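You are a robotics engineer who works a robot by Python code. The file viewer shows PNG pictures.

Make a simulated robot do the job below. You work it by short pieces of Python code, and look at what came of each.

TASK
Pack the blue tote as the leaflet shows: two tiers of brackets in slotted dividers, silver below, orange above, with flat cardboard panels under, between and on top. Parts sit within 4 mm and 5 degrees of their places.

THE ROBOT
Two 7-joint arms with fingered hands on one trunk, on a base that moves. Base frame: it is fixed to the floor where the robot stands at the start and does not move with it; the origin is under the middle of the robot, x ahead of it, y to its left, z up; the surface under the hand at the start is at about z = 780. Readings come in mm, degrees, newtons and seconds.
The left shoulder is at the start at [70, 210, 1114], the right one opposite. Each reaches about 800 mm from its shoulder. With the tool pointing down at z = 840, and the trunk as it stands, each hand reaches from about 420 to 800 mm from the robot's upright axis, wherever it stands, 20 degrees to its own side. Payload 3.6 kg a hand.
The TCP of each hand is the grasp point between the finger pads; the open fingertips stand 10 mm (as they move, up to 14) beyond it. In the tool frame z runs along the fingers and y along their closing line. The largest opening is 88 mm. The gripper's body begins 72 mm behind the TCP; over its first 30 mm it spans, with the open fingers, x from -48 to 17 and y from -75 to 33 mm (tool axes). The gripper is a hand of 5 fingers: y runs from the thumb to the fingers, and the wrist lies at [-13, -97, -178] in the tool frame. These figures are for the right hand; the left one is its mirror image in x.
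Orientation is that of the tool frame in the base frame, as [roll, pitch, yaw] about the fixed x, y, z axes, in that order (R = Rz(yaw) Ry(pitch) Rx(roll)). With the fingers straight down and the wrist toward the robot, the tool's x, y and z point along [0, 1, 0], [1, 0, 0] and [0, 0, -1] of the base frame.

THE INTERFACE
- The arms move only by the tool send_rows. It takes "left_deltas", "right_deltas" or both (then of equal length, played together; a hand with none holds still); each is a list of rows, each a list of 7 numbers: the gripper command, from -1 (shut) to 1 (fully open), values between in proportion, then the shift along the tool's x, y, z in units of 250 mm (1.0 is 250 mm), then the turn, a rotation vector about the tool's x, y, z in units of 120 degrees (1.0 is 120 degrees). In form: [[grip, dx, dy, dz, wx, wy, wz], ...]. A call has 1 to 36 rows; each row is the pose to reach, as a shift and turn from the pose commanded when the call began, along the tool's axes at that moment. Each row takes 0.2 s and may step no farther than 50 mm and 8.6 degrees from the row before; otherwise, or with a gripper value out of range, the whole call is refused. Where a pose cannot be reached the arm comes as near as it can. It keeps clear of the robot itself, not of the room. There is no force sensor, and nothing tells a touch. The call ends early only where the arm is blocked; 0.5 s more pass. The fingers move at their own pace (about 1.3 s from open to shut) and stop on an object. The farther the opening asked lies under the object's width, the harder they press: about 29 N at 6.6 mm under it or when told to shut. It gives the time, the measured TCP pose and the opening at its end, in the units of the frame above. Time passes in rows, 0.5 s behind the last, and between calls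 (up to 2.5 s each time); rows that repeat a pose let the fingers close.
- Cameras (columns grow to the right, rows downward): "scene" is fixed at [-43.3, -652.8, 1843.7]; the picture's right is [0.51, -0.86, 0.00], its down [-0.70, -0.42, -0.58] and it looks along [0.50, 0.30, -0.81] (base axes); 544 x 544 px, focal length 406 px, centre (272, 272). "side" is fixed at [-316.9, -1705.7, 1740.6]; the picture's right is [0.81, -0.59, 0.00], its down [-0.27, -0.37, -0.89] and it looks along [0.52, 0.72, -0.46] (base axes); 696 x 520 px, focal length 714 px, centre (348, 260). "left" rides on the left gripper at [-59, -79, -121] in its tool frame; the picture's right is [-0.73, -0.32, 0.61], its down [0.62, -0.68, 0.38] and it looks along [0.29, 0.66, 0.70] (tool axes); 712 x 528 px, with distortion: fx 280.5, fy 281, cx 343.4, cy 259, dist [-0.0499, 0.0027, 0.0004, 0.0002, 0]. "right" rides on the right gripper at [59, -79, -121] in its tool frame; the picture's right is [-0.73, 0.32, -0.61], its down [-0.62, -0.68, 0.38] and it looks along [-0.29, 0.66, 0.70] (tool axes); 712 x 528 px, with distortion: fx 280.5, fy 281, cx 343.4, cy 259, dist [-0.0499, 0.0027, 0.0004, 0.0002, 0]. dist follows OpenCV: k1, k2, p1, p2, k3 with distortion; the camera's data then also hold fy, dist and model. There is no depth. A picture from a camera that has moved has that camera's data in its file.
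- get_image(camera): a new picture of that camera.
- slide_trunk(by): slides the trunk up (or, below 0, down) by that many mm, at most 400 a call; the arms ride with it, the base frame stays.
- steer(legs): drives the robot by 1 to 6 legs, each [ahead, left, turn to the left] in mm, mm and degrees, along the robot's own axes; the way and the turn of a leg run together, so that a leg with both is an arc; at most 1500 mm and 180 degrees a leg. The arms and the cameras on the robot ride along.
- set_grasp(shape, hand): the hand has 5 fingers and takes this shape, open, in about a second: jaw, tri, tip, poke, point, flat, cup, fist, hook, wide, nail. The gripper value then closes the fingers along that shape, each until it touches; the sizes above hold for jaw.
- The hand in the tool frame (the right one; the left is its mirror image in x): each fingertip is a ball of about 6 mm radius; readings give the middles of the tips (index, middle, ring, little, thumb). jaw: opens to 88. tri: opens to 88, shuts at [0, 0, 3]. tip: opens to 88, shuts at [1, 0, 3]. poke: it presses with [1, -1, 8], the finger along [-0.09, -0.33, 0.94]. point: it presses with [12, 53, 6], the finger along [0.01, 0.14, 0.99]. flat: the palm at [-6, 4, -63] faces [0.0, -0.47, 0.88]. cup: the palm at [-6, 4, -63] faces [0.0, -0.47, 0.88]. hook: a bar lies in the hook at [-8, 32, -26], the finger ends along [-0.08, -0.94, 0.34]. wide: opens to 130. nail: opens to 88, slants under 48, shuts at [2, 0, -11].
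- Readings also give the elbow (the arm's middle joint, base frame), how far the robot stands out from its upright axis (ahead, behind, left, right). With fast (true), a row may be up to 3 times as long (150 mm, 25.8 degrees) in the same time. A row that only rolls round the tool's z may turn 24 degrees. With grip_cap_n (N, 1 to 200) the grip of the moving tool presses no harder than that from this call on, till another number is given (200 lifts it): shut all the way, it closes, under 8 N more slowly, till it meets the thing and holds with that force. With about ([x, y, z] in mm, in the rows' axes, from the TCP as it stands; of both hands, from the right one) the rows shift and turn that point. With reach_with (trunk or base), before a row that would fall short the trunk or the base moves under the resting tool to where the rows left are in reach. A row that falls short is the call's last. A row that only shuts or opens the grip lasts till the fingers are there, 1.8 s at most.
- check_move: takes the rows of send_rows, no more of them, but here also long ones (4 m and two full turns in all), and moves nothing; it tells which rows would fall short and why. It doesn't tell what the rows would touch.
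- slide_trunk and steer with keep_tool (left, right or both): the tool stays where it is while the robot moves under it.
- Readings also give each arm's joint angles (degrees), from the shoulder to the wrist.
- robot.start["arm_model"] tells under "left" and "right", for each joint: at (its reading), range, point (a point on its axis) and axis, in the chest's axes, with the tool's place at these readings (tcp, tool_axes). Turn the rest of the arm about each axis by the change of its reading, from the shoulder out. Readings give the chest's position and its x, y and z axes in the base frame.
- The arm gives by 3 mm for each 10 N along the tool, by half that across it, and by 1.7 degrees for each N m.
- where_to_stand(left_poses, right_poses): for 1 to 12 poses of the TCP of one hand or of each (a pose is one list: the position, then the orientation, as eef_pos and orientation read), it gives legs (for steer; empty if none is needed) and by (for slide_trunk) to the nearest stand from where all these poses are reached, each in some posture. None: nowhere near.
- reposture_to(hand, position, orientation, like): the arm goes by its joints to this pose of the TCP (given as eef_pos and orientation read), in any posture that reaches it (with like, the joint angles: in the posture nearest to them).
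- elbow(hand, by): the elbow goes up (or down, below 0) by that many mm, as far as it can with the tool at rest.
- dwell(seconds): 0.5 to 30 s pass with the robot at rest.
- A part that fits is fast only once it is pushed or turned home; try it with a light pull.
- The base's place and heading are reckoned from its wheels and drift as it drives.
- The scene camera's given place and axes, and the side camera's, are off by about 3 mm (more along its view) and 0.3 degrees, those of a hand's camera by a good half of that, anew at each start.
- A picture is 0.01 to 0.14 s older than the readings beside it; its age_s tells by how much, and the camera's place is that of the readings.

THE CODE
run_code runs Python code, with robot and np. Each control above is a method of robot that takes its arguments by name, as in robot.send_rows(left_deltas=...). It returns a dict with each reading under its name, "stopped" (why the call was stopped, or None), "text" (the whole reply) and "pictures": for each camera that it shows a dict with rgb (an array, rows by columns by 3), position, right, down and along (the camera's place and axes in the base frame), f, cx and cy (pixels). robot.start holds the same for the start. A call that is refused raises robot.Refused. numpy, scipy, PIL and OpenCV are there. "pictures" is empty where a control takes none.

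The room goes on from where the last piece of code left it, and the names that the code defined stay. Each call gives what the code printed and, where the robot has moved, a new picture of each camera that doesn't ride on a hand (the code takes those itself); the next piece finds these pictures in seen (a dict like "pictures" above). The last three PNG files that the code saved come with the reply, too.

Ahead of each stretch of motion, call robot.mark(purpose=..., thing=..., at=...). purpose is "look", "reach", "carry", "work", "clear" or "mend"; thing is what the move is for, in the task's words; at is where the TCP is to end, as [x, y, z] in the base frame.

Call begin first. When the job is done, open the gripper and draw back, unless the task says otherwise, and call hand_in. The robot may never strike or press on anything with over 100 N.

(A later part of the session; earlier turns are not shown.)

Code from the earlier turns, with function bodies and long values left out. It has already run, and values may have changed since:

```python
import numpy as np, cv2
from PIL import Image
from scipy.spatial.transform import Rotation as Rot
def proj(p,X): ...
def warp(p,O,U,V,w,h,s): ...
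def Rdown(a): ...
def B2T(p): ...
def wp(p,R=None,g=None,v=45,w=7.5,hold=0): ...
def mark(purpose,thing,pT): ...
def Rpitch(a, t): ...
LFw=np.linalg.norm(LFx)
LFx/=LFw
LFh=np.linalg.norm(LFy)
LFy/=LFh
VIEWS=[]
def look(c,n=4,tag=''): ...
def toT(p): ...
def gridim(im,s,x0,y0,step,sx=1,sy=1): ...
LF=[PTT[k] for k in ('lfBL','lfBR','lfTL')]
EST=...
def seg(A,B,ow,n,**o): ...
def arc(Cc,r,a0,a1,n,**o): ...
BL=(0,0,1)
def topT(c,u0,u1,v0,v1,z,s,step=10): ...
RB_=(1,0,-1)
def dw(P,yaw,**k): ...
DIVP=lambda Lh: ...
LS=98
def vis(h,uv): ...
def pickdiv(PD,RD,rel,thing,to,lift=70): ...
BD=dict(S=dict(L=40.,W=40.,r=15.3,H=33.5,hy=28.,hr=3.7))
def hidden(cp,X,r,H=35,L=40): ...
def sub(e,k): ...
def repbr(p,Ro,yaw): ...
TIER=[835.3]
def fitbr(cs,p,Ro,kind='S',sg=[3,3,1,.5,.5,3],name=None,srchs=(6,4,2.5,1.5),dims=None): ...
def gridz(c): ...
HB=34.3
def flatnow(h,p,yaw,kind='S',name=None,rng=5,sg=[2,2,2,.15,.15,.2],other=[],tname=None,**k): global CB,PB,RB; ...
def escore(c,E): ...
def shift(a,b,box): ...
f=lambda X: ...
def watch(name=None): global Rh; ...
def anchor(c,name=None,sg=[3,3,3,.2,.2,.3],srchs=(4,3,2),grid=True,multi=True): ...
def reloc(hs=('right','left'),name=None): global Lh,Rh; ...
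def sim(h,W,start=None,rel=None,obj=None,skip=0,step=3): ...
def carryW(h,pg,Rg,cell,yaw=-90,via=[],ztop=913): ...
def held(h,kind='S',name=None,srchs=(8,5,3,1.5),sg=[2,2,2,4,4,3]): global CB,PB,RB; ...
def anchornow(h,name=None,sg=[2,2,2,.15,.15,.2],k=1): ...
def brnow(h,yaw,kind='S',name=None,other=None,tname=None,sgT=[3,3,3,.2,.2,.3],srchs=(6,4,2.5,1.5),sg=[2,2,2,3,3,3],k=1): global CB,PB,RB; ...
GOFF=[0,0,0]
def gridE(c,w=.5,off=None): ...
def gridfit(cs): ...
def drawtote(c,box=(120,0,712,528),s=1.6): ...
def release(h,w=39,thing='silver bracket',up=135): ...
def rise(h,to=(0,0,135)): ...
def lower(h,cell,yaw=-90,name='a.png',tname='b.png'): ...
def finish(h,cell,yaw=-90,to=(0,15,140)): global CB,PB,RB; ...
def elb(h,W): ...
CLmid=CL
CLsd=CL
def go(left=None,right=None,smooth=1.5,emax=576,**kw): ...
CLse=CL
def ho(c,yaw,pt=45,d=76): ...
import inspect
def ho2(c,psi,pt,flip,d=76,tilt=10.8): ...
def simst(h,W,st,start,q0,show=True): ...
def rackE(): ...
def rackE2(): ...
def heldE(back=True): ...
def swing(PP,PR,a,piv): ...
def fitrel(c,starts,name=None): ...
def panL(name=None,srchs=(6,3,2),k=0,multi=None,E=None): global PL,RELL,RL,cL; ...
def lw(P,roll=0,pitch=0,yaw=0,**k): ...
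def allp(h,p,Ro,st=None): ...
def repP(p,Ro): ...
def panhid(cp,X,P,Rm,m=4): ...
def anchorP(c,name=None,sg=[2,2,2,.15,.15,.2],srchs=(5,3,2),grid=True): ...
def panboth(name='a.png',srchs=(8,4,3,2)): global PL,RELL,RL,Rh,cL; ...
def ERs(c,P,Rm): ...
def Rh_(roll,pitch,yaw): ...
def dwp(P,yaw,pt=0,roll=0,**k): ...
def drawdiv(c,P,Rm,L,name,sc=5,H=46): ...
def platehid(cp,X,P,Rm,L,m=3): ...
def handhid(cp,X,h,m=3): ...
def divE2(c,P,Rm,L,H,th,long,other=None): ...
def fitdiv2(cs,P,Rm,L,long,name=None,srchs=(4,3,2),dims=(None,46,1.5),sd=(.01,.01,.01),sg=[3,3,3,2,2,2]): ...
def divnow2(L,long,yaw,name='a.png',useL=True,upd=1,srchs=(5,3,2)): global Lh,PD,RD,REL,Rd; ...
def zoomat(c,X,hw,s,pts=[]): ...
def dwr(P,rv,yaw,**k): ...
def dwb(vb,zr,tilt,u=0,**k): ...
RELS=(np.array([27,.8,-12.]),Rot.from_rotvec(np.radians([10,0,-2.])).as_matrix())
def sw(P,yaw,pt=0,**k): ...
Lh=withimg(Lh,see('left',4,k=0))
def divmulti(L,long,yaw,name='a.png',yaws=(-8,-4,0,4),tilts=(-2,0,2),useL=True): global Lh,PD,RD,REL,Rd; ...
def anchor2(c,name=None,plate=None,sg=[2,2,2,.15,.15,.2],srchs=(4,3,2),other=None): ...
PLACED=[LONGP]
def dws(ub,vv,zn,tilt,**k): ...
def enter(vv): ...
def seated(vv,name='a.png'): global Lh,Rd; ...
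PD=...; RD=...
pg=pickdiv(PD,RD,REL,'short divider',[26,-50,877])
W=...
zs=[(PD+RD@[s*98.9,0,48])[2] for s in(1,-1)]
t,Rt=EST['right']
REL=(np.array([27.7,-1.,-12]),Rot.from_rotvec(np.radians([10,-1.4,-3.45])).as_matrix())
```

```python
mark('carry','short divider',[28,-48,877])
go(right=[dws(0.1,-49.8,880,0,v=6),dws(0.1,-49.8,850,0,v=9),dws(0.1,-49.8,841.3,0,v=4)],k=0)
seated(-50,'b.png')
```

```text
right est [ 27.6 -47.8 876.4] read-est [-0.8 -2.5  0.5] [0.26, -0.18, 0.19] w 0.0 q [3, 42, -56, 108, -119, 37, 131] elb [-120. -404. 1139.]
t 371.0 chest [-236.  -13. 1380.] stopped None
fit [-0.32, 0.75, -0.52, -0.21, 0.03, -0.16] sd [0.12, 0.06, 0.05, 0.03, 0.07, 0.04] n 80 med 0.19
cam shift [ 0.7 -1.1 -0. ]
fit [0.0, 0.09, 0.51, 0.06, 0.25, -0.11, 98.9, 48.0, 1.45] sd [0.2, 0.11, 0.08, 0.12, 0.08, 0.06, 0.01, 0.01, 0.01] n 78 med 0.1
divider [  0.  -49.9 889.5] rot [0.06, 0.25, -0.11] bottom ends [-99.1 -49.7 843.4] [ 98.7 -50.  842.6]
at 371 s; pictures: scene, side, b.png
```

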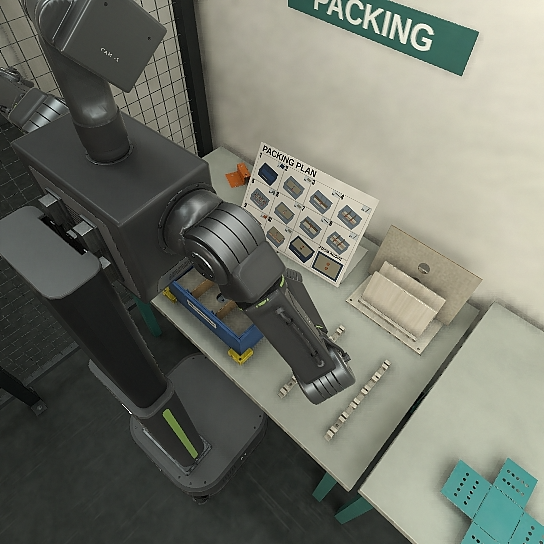

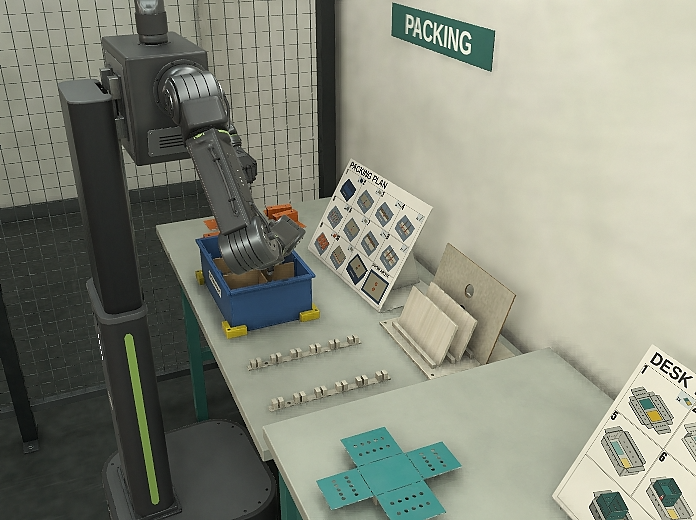

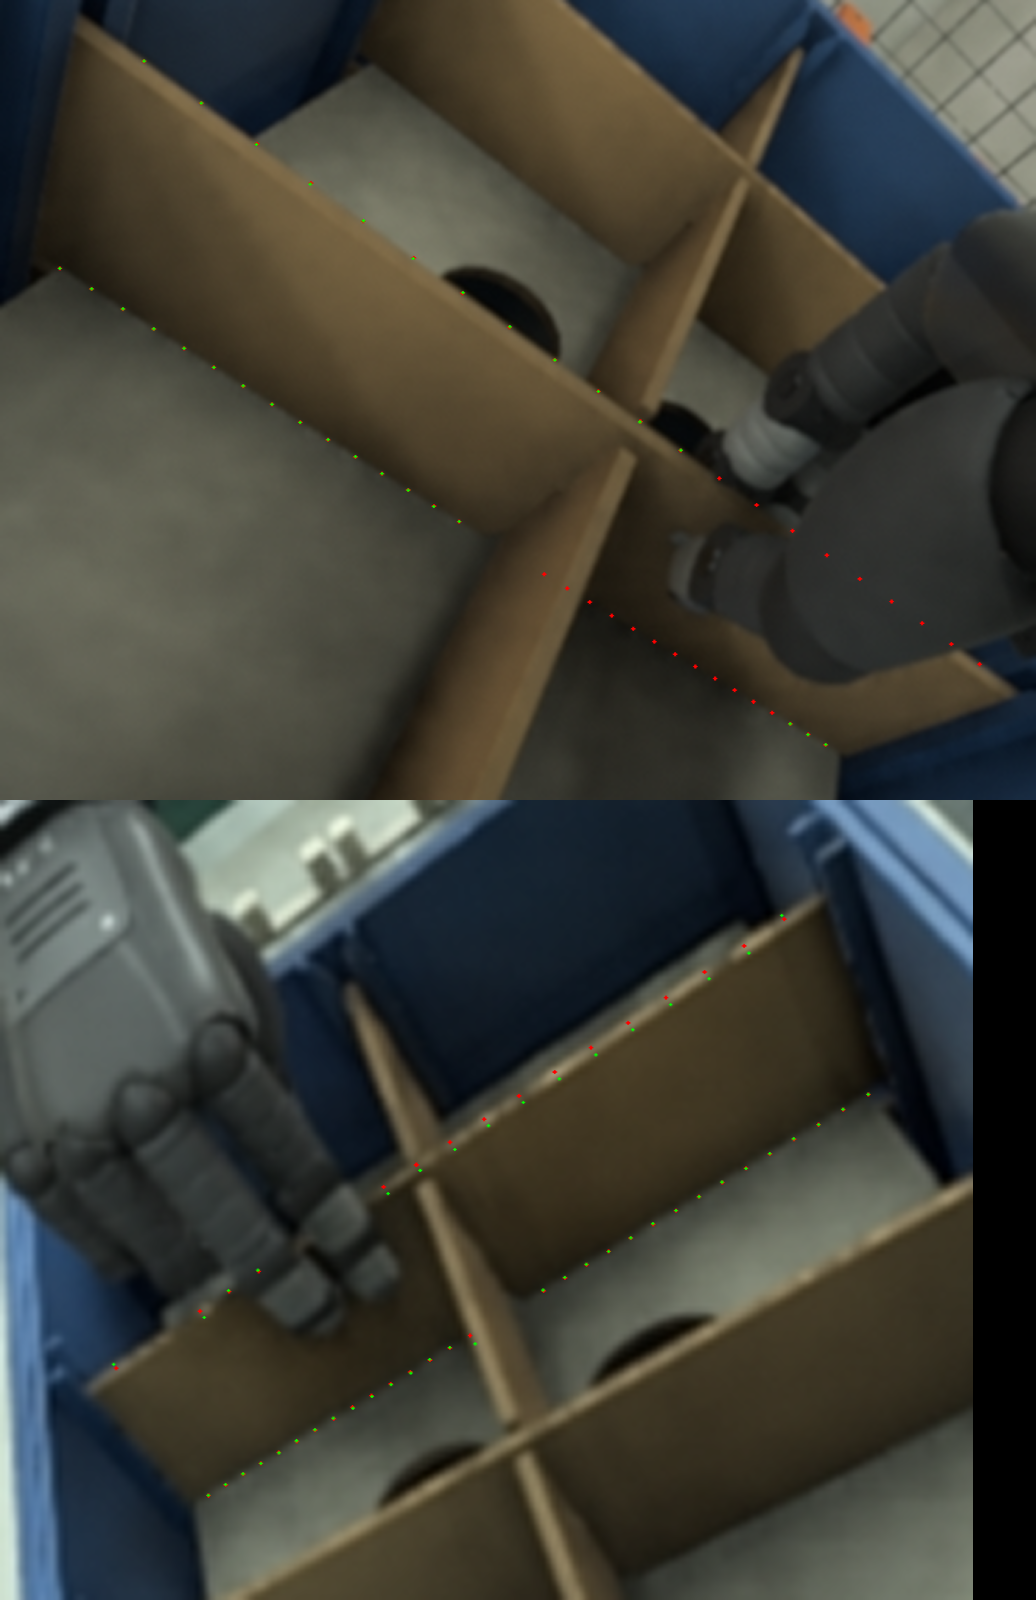

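```python
PLACED.append((np.array([0,-50,889.]),Rdown(90),99))
# find the stored right-camera picture that shows the left fingers in the holes
idx=[i for i,v in enumerate(VIEWS) if v['cam']=='right' and abs(B2T(v['pose']['left'][0])[2]-842)<4 and np.linalg.norm(B2T(v['pose']['left'][0])[:2])<10]
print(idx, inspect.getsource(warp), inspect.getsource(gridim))
c=toT(VIEWS[idx[0]]); TIER[0]=0
_pl=PLACED; PLACED=[]; c=anchor2(c,None,None,sg=[3,3,3,.2,.2,.2],srchs=(6,3,2)); PLACED=_pl
tL=np.array([.6,-.5,842.6]); RLh=Rh_(0,6,.5)
im=warp(c,tL+RLh@[0,-80,-110],RLh[:,1],RLh[:,2],150,125,8)
Image.fromarray(gridim((255*(im/255.)**.6).astype(np.uint8),8,-80,-110,10,1,1)).save('a.png')
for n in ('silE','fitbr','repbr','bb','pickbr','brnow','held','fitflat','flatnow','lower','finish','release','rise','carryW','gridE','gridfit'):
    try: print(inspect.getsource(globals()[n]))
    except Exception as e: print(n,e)
print(BD,GOFF,HB)
```

```text
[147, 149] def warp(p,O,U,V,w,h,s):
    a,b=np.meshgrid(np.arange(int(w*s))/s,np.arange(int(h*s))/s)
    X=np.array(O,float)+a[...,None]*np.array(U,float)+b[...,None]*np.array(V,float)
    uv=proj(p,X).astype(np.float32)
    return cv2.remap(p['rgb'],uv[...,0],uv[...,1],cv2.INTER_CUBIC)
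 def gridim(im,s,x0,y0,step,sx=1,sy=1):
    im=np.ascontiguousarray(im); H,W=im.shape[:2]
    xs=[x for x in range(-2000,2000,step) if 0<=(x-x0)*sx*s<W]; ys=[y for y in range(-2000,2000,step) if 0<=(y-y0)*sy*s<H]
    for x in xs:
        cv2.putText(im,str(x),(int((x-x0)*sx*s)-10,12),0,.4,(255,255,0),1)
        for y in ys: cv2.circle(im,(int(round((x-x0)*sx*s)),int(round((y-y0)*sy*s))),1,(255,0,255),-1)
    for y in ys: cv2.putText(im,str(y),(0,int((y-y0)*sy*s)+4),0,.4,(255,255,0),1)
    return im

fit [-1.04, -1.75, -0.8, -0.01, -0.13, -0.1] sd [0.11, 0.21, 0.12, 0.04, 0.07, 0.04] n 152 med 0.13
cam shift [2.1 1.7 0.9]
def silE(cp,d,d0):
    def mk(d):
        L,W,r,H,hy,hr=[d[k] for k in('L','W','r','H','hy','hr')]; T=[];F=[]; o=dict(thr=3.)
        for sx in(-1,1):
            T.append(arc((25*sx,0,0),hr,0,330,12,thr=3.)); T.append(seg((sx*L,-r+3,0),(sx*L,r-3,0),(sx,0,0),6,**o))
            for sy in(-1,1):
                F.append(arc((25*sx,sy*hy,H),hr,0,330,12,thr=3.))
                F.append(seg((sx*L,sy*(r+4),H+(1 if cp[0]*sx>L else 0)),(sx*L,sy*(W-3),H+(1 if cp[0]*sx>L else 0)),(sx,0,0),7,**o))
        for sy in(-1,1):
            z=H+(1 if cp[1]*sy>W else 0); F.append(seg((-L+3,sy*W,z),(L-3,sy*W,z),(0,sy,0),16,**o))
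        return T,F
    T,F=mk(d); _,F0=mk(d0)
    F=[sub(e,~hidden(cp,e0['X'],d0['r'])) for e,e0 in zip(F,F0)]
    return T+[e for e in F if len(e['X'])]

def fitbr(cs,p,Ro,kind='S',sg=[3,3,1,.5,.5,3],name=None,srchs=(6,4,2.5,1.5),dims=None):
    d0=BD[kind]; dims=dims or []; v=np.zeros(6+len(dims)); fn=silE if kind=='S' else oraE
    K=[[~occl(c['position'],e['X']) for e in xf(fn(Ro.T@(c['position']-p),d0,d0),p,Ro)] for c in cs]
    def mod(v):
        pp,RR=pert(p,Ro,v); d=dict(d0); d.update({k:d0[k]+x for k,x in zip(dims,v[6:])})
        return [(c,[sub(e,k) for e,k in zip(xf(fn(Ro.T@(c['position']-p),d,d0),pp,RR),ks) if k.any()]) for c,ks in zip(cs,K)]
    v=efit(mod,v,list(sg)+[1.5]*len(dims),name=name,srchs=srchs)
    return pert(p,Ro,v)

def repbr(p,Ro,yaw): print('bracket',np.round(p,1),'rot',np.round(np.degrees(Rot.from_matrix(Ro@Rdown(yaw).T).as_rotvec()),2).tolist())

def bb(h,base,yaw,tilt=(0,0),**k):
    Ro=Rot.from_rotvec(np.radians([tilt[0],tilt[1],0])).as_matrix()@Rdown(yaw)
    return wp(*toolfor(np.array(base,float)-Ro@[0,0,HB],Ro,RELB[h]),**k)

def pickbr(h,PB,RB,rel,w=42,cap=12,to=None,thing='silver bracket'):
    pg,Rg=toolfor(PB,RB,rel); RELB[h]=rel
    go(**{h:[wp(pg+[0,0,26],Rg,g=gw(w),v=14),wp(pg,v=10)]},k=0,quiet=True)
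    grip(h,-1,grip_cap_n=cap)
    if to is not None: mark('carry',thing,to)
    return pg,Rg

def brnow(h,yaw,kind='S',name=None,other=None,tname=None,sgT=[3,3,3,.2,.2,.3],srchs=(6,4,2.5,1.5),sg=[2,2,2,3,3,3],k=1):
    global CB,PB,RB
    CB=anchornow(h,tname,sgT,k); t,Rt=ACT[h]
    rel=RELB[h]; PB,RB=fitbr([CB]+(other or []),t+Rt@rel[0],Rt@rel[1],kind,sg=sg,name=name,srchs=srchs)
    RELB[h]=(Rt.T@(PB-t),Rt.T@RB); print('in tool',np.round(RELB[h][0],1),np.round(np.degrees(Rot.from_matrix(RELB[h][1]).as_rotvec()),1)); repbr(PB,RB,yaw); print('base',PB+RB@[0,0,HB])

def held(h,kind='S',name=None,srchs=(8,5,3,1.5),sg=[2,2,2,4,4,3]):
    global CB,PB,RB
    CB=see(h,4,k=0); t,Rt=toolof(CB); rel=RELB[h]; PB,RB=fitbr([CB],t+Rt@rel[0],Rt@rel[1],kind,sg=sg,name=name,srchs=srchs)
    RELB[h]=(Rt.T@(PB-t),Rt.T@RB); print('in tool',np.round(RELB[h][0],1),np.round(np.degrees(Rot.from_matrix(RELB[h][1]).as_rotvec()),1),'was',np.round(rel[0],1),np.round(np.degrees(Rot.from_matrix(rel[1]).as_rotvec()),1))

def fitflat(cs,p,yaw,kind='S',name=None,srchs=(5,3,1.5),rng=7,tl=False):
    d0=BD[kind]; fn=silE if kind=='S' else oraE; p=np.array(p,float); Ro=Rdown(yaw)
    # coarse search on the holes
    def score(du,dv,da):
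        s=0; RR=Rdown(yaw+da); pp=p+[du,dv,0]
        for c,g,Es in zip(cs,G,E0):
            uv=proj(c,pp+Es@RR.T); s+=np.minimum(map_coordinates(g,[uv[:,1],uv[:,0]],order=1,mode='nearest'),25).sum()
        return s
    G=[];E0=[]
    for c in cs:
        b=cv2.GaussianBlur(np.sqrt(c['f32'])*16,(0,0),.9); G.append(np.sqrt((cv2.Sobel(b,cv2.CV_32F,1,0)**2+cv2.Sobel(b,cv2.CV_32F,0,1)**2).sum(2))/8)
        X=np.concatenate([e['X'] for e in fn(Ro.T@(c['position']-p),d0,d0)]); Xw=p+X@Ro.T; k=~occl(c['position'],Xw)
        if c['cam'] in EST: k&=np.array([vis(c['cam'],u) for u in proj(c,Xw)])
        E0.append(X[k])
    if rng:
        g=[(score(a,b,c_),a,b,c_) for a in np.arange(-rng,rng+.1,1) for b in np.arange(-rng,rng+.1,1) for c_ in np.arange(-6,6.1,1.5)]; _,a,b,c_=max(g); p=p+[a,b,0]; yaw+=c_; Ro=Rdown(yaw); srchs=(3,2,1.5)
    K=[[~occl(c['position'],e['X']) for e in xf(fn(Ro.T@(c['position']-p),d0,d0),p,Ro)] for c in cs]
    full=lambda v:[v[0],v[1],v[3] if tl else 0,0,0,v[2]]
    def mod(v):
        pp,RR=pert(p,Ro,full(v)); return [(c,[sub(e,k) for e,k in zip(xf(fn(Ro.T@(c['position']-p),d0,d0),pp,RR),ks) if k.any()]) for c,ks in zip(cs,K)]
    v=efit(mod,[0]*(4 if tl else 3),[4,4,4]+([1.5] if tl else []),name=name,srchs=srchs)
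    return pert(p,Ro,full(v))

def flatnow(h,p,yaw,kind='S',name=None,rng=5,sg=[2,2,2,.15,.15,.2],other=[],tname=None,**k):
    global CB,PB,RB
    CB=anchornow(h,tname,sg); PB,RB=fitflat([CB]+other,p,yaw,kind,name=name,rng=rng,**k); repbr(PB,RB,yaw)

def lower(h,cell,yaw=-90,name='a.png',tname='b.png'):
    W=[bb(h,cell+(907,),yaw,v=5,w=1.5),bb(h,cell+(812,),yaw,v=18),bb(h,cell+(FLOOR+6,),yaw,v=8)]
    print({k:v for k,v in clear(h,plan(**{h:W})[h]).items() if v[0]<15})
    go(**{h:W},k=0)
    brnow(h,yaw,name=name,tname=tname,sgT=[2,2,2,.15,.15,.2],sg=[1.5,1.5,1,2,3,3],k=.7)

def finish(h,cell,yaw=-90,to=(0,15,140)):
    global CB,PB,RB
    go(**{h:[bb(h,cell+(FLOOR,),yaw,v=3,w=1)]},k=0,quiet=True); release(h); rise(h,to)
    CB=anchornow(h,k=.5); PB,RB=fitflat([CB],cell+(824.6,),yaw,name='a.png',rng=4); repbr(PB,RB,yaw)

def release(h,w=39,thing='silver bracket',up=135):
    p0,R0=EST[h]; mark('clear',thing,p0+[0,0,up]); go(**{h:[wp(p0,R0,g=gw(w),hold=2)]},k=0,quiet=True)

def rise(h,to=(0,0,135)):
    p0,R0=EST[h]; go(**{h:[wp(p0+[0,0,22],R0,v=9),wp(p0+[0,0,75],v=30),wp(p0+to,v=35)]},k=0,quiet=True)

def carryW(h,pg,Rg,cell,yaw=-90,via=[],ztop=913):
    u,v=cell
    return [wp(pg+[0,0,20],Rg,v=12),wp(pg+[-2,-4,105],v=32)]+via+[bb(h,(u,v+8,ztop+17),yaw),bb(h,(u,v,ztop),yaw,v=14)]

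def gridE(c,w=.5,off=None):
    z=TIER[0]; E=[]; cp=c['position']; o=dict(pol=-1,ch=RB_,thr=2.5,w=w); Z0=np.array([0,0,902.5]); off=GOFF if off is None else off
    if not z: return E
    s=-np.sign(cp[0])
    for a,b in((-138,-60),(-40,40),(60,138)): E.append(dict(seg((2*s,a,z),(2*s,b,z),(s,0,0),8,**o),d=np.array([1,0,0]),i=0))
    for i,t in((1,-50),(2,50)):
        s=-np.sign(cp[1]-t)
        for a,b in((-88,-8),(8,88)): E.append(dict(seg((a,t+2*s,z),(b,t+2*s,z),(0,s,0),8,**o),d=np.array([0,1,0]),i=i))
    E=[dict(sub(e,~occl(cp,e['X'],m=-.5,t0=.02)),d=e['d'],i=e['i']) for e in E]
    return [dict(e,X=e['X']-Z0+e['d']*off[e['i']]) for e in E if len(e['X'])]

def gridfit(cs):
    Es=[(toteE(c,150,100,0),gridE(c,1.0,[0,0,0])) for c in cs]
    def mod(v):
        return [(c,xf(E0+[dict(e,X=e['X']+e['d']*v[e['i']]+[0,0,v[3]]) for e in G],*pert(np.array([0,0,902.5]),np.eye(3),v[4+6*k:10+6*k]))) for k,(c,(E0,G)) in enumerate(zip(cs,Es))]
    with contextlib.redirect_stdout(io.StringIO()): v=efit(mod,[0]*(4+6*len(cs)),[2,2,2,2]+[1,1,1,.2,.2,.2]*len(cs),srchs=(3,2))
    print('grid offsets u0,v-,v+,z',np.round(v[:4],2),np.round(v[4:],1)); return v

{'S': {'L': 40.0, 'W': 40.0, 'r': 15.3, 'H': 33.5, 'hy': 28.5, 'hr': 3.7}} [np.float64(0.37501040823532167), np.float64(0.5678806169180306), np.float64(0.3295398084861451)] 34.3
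at 371 s; pictures: a.png
```

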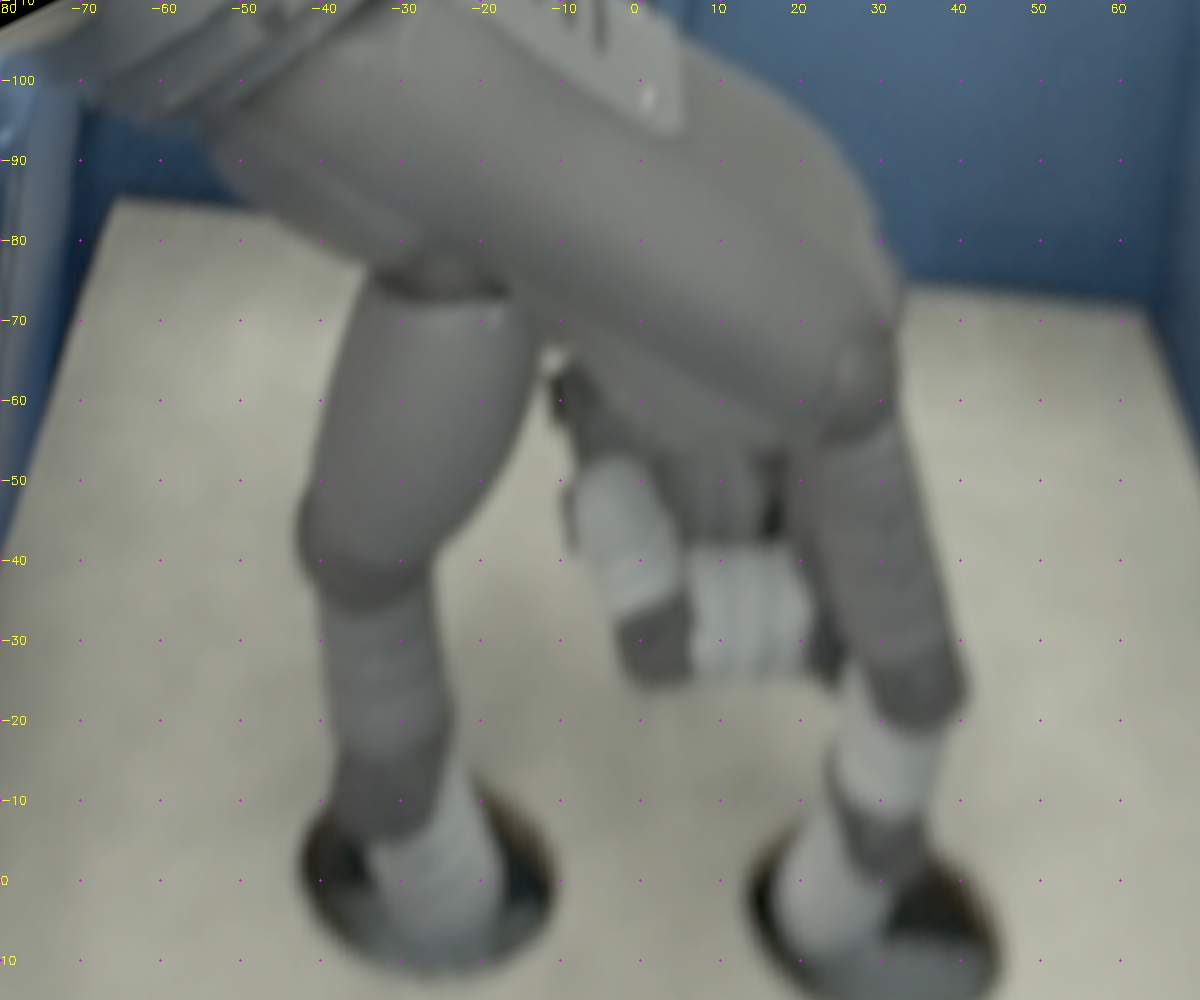

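```python
ims=[c['rgb'] for c in (CLmid,CLsd,CLse,Lh)]
Image.fromarray(np.vstack([np.hstack(ims[0:2]),np.hstack(ims[2:4])])).save('a.png')
for c in (CLmid,CLsd,CLse,Lh): print(np.round(c['position']))
```

```text
[ 82. 381. 999.]
[ 72. 470. 974.]
[419. 433. 974.]
[ -33.  302. 1104.]
at 371 s; pictures: a.png
```

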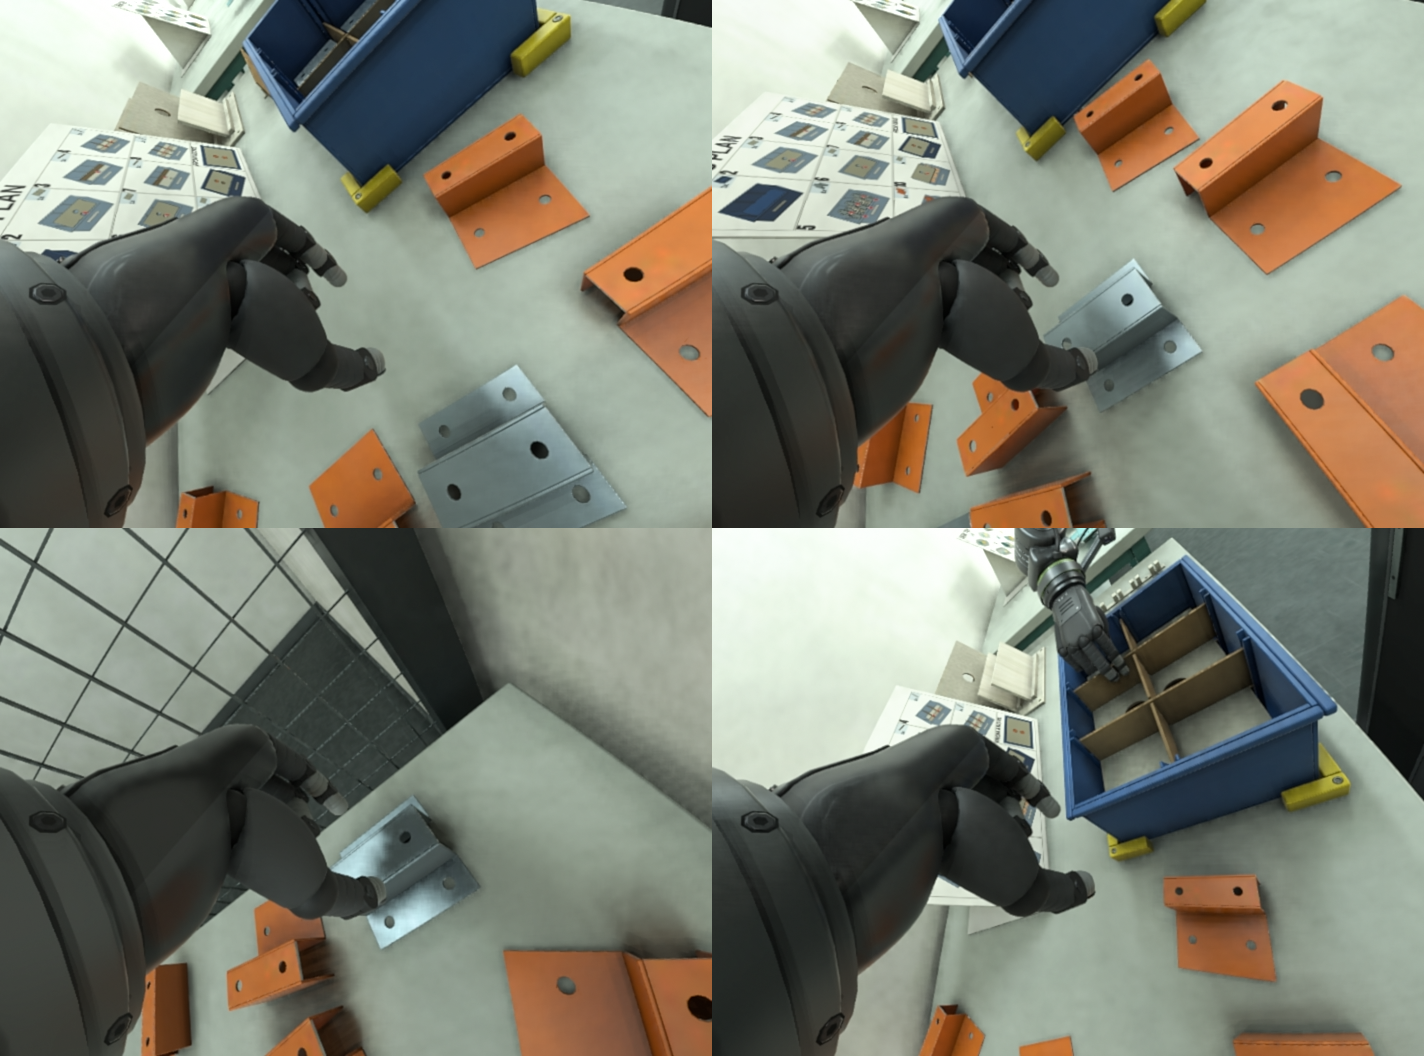

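```python
print(RB_,BL)
def oraE(cp,d,d0):
    def mk(d):
        L,W,r,H,hy,hr,hx=[d[k] for k in('L','W','r','H','hy','hr','hx')]; T=[];F=[]; o=dict(thr=2.5,pol=-1,ch=RB_)
        for sx in(-1,1):
            T.append(arc((hx*sx,0,0),hr,0,330,12,**o))
            near=cp[0]*sx>d0['L']
            T.append(seg((sx*L,-r+3,0),(sx*L,r-3,0),(sx,0,0),6,**(dict(thr=3.,w=.5) if near else o)))
            F.append(arc((hx*sx,-hy,H),hr,0,330,12,**o))
            z=H+(1.5 if near else 0)
            F.append(seg((sx*L,-r-4,z),(sx*L,-W+3,z),(sx,0,0),10,**o))
            if not near and cp[1]<-d0['r']-10: T.append(seg((sx*L,-r,4),(sx*L,-r,H-4),(sx,0,0),6,**o))
            if not near and cp[1]>d0['r']+10: T.append(seg((sx*L,r,4),(sx*L,r,H-4),(sx,0,0),6,**o))
        z=H+(1.5 if cp[1]<-d0['W'] else 0); F.append(seg((-L+3,-W,z),(L-3,-W,z),(0,-1,0),16,**o))
        if cp[1]<d0['r']-5: T.append(seg((-L+3,r,0),(L-3,r,0),(0,1,0),16,**o))
        elif cp[1]>d0['r']+20: T.append(seg((-L+3,r,H+1.5),(L-3,r,H+1.5),(0,0,1),16,**o))
        return T,F
    T,F=mk(d); _,F0=mk(d0)
    F=[sub(e,~hidden(cp,e0['X'],d0['r'])) for e,e0 in zip(F,F0)]
    return T+[e for e in F if len(e['X'])]
BD['O']=dict(L=40.,W=64.7,r=15.3,H=33.,hy=40.,hr=3.7,hx=25.)
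Image.fromarray(np.hstack([topT(CLmid,-40,90,190,320,815,4),topT(CLmid,-40,90,190,320,783,4)])).save('a.png')
Image.fromarray(np.hstack([topT(CLsd,-70,60,310,440,815,4),topT(CLsd,-70,60,310,440,783,4)])).save('b.png')
```

```text
(1, 0, -1) (0, 0, 1)
at 371 s; pictures: a.png, b.png
```

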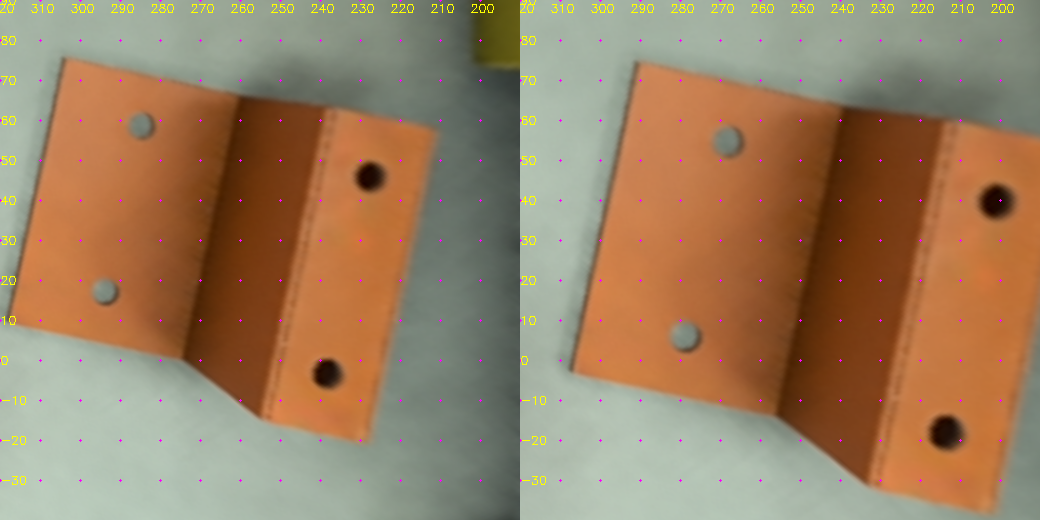

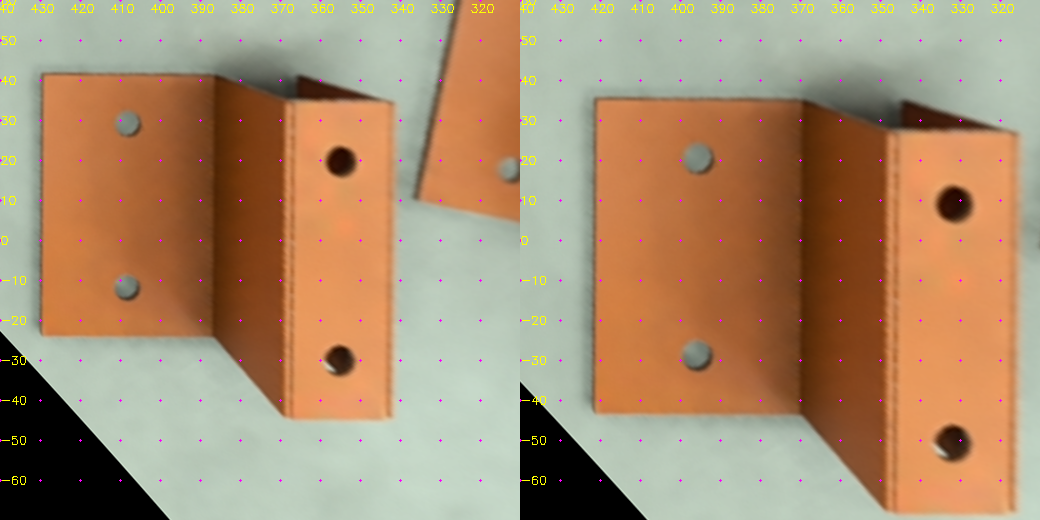

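```python
BD['O']=dict(L=40.,W=66.3,r=13.7,H=32.5,hy=40.5,hr=3.7,hx=25.)
TIER[0]=889.
dm=['L','W','r','H','hy','hr','hx']
print(dm)
p,Ro=fitbr([CLsd],np.array([-5,355.5,815.]),Rdown(-90),'O',sg=[3,3,3,.5,.5,3],name='a.png',srchs=(5,3,1.5),dims=dm); repbr(p,Ro,-90)
p,Ro=fitbr([CLmid],np.array([21.5,233,815.]),Rdown(-102),'O',sg=[3,3,3,.5,.5,3],name='b.png',srchs=(5,3,1.5),dims=dm); repbr(p,Ro,-90)
p,Ro=fitbr([Lh],np.array([19,233,815.]),Rdown(-102),'O',sg=[3,3,3,.5,.5,3],name='c.png',srchs=(5,3,1.5),dims=dm); repbr(p,Ro,-90)
```

```text
['L', 'W', 'r', 'H', 'hy', 'hr', 'hx']
fit [-0.4, -0.72, -0.21, -0.04, -0.09, -0.32, -0.26, -0.67, -0.31, 1.34, -0.42, -0.08, -0.1] sd [0.54, 0.81, 1.11, 0.2, 0.17, 0.1, 0.28, 0.47, 0.11, 0.32, 0.3, 0.04, 0.18] n 117 med 0.07
bracket [ -5.4 354.8 814.8] rot [-0.04, -0.09, -0.32]
fit [-0.07, 0.17, 0.76, -0.03, -0.04, -0.2, 0.09, -0.14, -0.41, 1.28, 0.17, -0.17, 0.07] sd [0.39, 0.95, 1.18, 0.27, 0.19, 0.13, 0.26, 0.45, 0.14, 0.4, 0.33, 0.05, 0.17] n 124 med 0.05
bracket [ 21.4 233.2 815.8] rot [-0.02, -0.04, -12.2]
fit [1.47, 1.66, 0.17, -0.25, 0.28, -0.15, -0.03, -0.01, 0.02, 0.91, -0.17, -0.28, -0.01] sd [0.31, 0.39, 1.63, 0.29, 0.22, 0.1, 0.23, 0.4, 0.12, 0.58, 0.28, 0.05, 0.16] n 118 med 0.06
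bracket [ 20.5 234.7 815.2] rot [-0.28, 0.25, -12.15]
at 371 s; pictures: a.png, b.png, c.png
```

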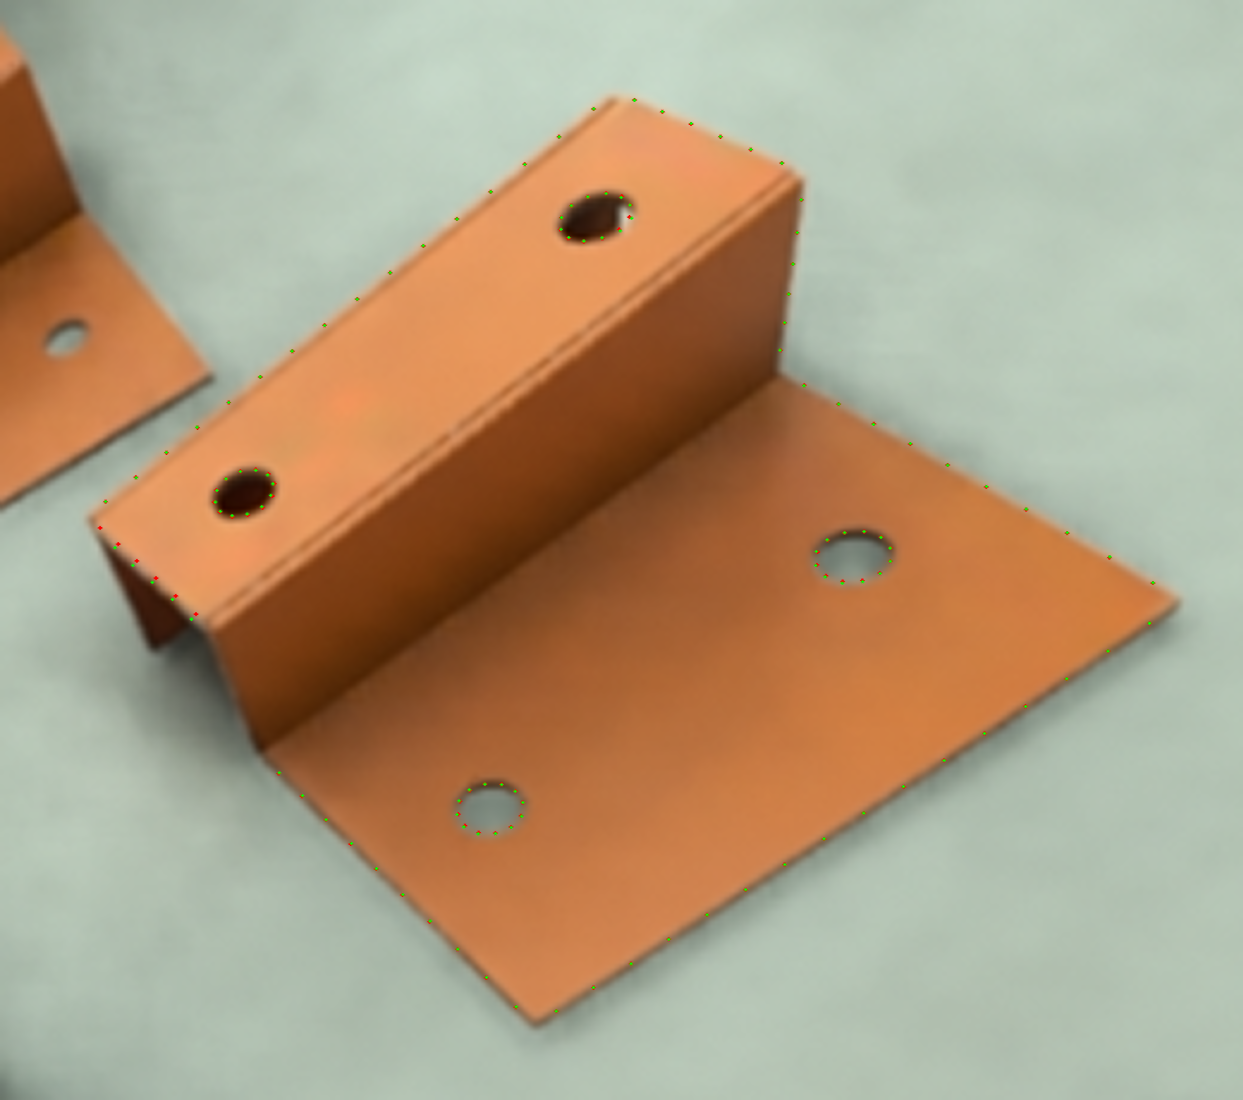

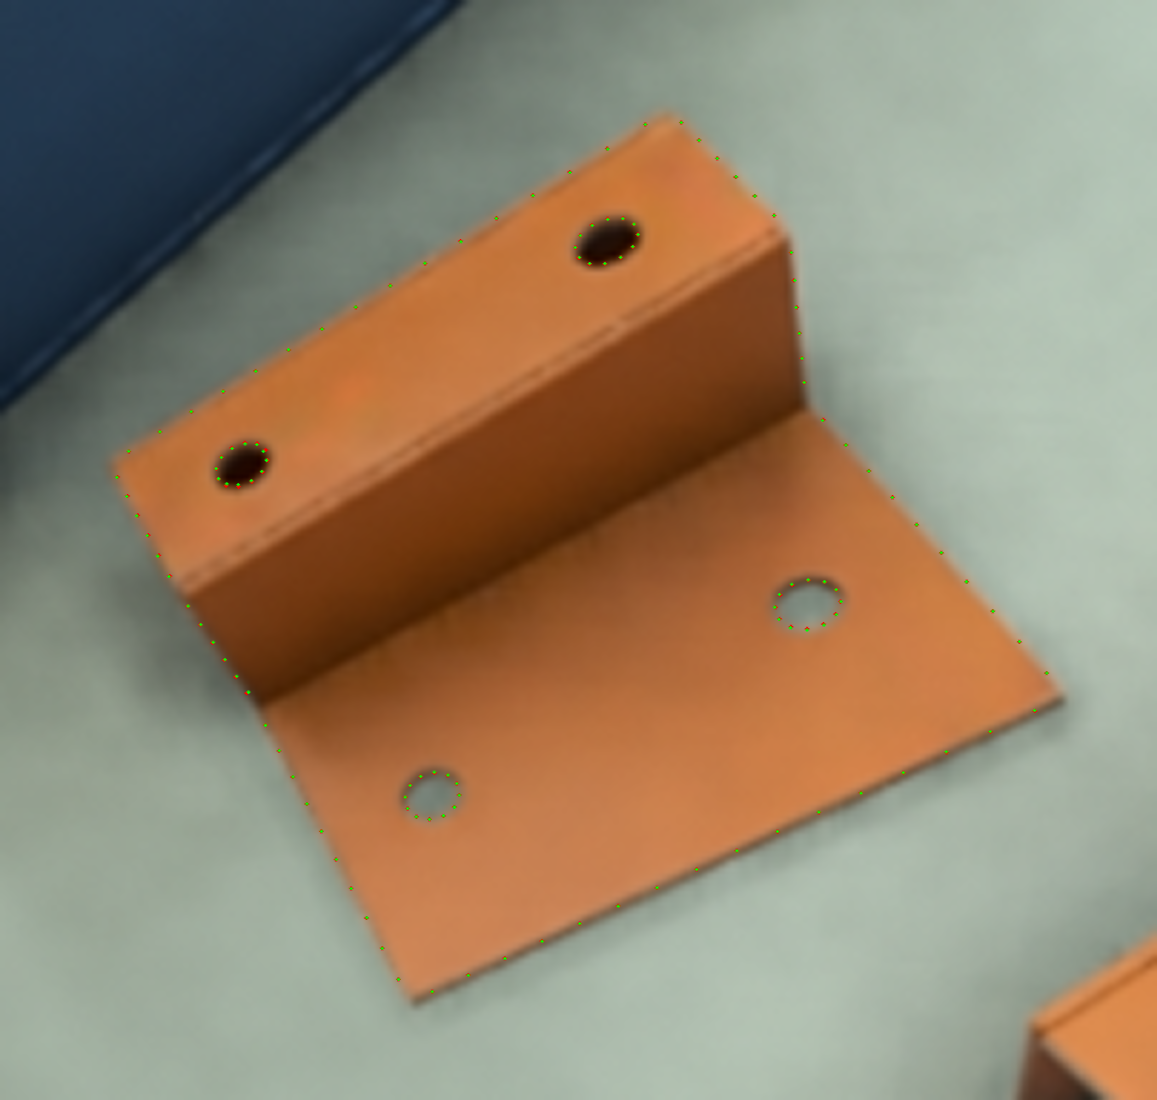

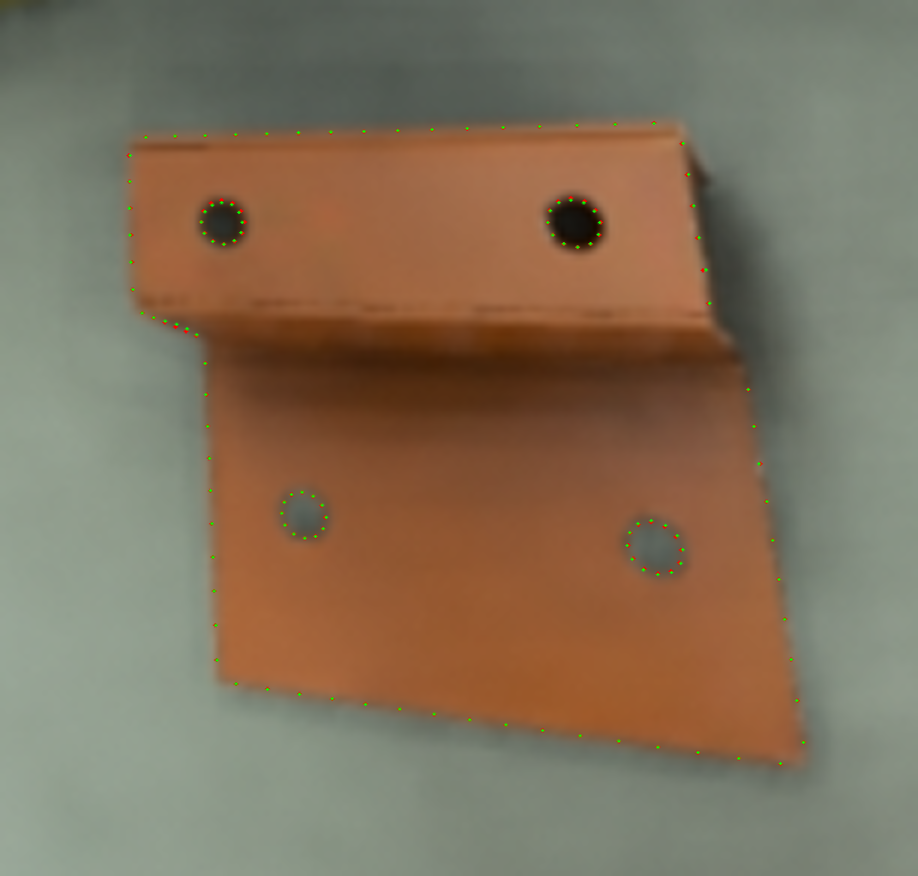

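```python
BD['O']=dict(L=40.,W=66.4,r=13.5,H=33.7,hy=40.4,hr=3.6,hx=25.)
def oraE(cp,d,d0):
    def mk(d):
        L,W,r,H,hy,hr,hx=[d[k] for k in('L','W','r','H','hy','hr','hx')]; T=[];F=[]; o=dict(thr=2.5,pol=-1,ch=(1,-1,0))
        for sx in(-1,1):
            T.append(arc((hx*sx,0,0),hr,0,330,12,**o))
            near=cp[0]*sx>d0['L']
            if not near: T.append(seg((sx*L,-r+3,0),(sx*L,r-3,0),(sx,0,0),6,**o))
            F.append(arc((hx*sx,-hy,H),hr,0,330,12,**o))
            z=H+(.3 if near else 0)
            F.append(seg((sx*L,-r-4,z),(sx*L,-W+3,z),(sx,0,0),10,**o))
            if not near and cp[1]<-d0['r']-25: T.append(seg((sx*L,-r,4),(sx*L,-r,H-4),(sx,0,0),6,**o))
        z=H+(.3 if cp[1]<-d0['W'] else 0); F.append(seg((-L+3,-W,z),(L-3,-W,z),(0,-1,0),16,**o))
        if cp[1]<d0['r']-5: T.append(seg((-L+3,r,0),(L-3,r,0),(0,1,0),16,**o))
        return T,F
    T,F=mk(d); _,F0=mk(d0)
    F=[sub(e,~hidden(cp,e0['X'],d0['r'])) for e,e0 in zip(F,F0)]
    return T+[e for e in F if len(e['X'])]
p,Ro=fitbr([CLsd],np.array([-5,355.5,815.]),Rdown(-90),'O',sg=[3,3,3,.5,.5,3],srchs=(5,3,1.5),dims=dm); repbr(p,Ro,-90)
p,Ro=fitbr([CLmid],np.array([21.5,233,815.]),Rdown(-102),'O',sg=[3,3,3,.5,.5,3],srchs=(5,3,1.5),dims=dm); repbr(p,Ro,-90)
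print(LF[0],LFx,LFy,LFw,LFh)
X9=LF[0]+LFx*60+LFy*60
cand=[]
for i,v_ in enumerate(VIEWS):
    if v_['cam'] in('left','right'):
        c=toT(v_); uv=proj(c,X9); d=c['position']-X9
        if 60<uv[0]<650 and 40<uv[1]<490 and vis(c['cam'],uv):
            J=np.array([proj(c,X9+LFx)-uv,proj(c,X9+LFy)-uv]); cand.append((np.linalg.svd(J)[1][1],i))
cand.sort(reverse=True); print(cand[:8])
ims=[warp(toT(VIEWS[i]),LF[0]+LFy*125,LFx,-LFy,125,125,5) for _,i in cand[:4]]
Image.fromarray(np.vstack([np.hstack(ims[:2]),np.hstack(ims[2:])])).save('a.png')
```

```text
fit [-0.35, -0.74, -0.23, -0.06, -0.18, -0.28, -0.09, -0.37, -0.06, 0.13, -0.28, 0.02, -0.07] sd [0.54, 0.81, 1.11, 0.2, 0.17, 0.1, 0.28, 0.47, 0.11, 0.32, 0.3, 0.04, 0.18] n 112 med 0.06
bracket [ -5.3 354.8 814.8] rot [-0.06, -0.18, -0.28]
fit [-0.05, 0.2, 0.72, -0.1, -0.01, -0.16, 0.16, 0.25, -0.06, 0.22, 0.18, -0.06, 0.09] sd [0.39, 0.94, 1.18, 0.27, 0.18, 0.13, 0.26, 0.45, 0.14, 0.4, 0.33, 0.05, 0.17] n 124 med 0.05
bracket [ 21.4 233.2 815.7] rot [-0.1, -0.02, -12.16]
[231.1 211.3 783.1] [ 0.1 -1.   0. ] [0.5 0.  0.9] 422.3014745406909 301.62287223702975
[(np.float64(1.405171389933714), 1), (np.float64(0.8796208994466354), 164), (np.float64(0.86947244587718), 126), (np.float64(0.8155024507252598), 69), (np.float64(0.8138573254827803), 156), (np.float64(0.8060879506586155), 158), (np.float64(0.7999632721016151), 162), (np.float64(0.7928710718048362), 154)]
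at 371 s; pictures: a.png
```

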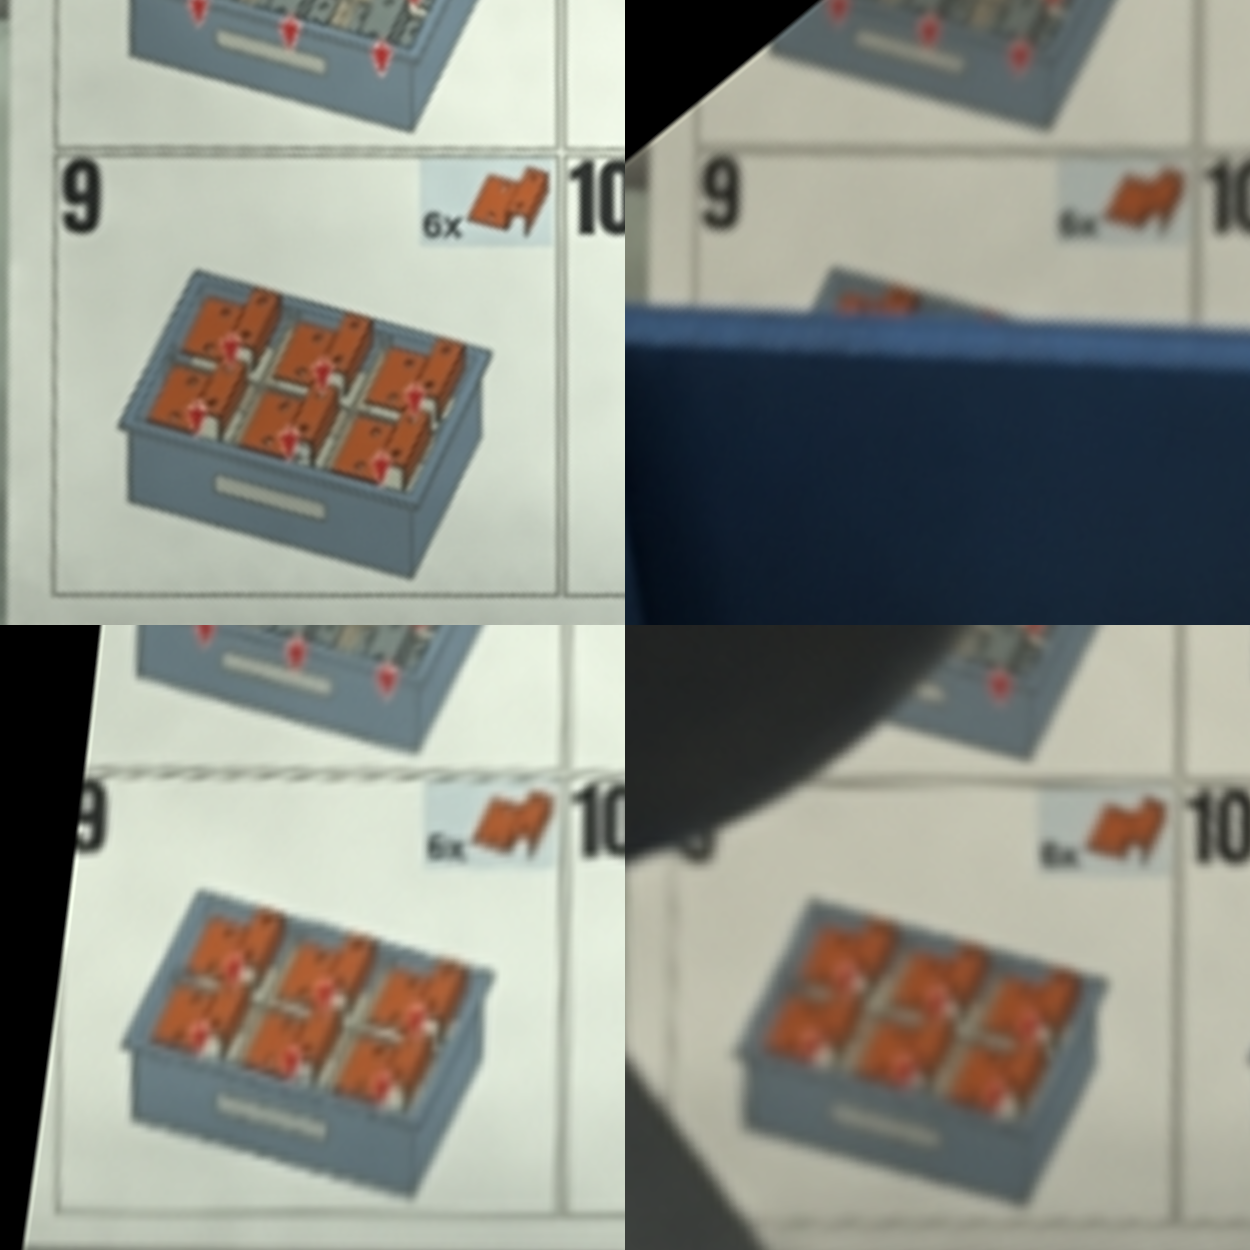

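```python
Image.fromarray(np.hstack([topT(CLse,160,490,290,580,815,2.3,20),topT(CLsd,-30,300,350,580,815,2.3,20)])).save('a.png')
c=Lh; Image.fromarray(topT(toT(look('scene',4)),-60,500,180,600,815,2,20)).save('b.png')
```

```text
at 371 s; pictures: a.png, b.png
```

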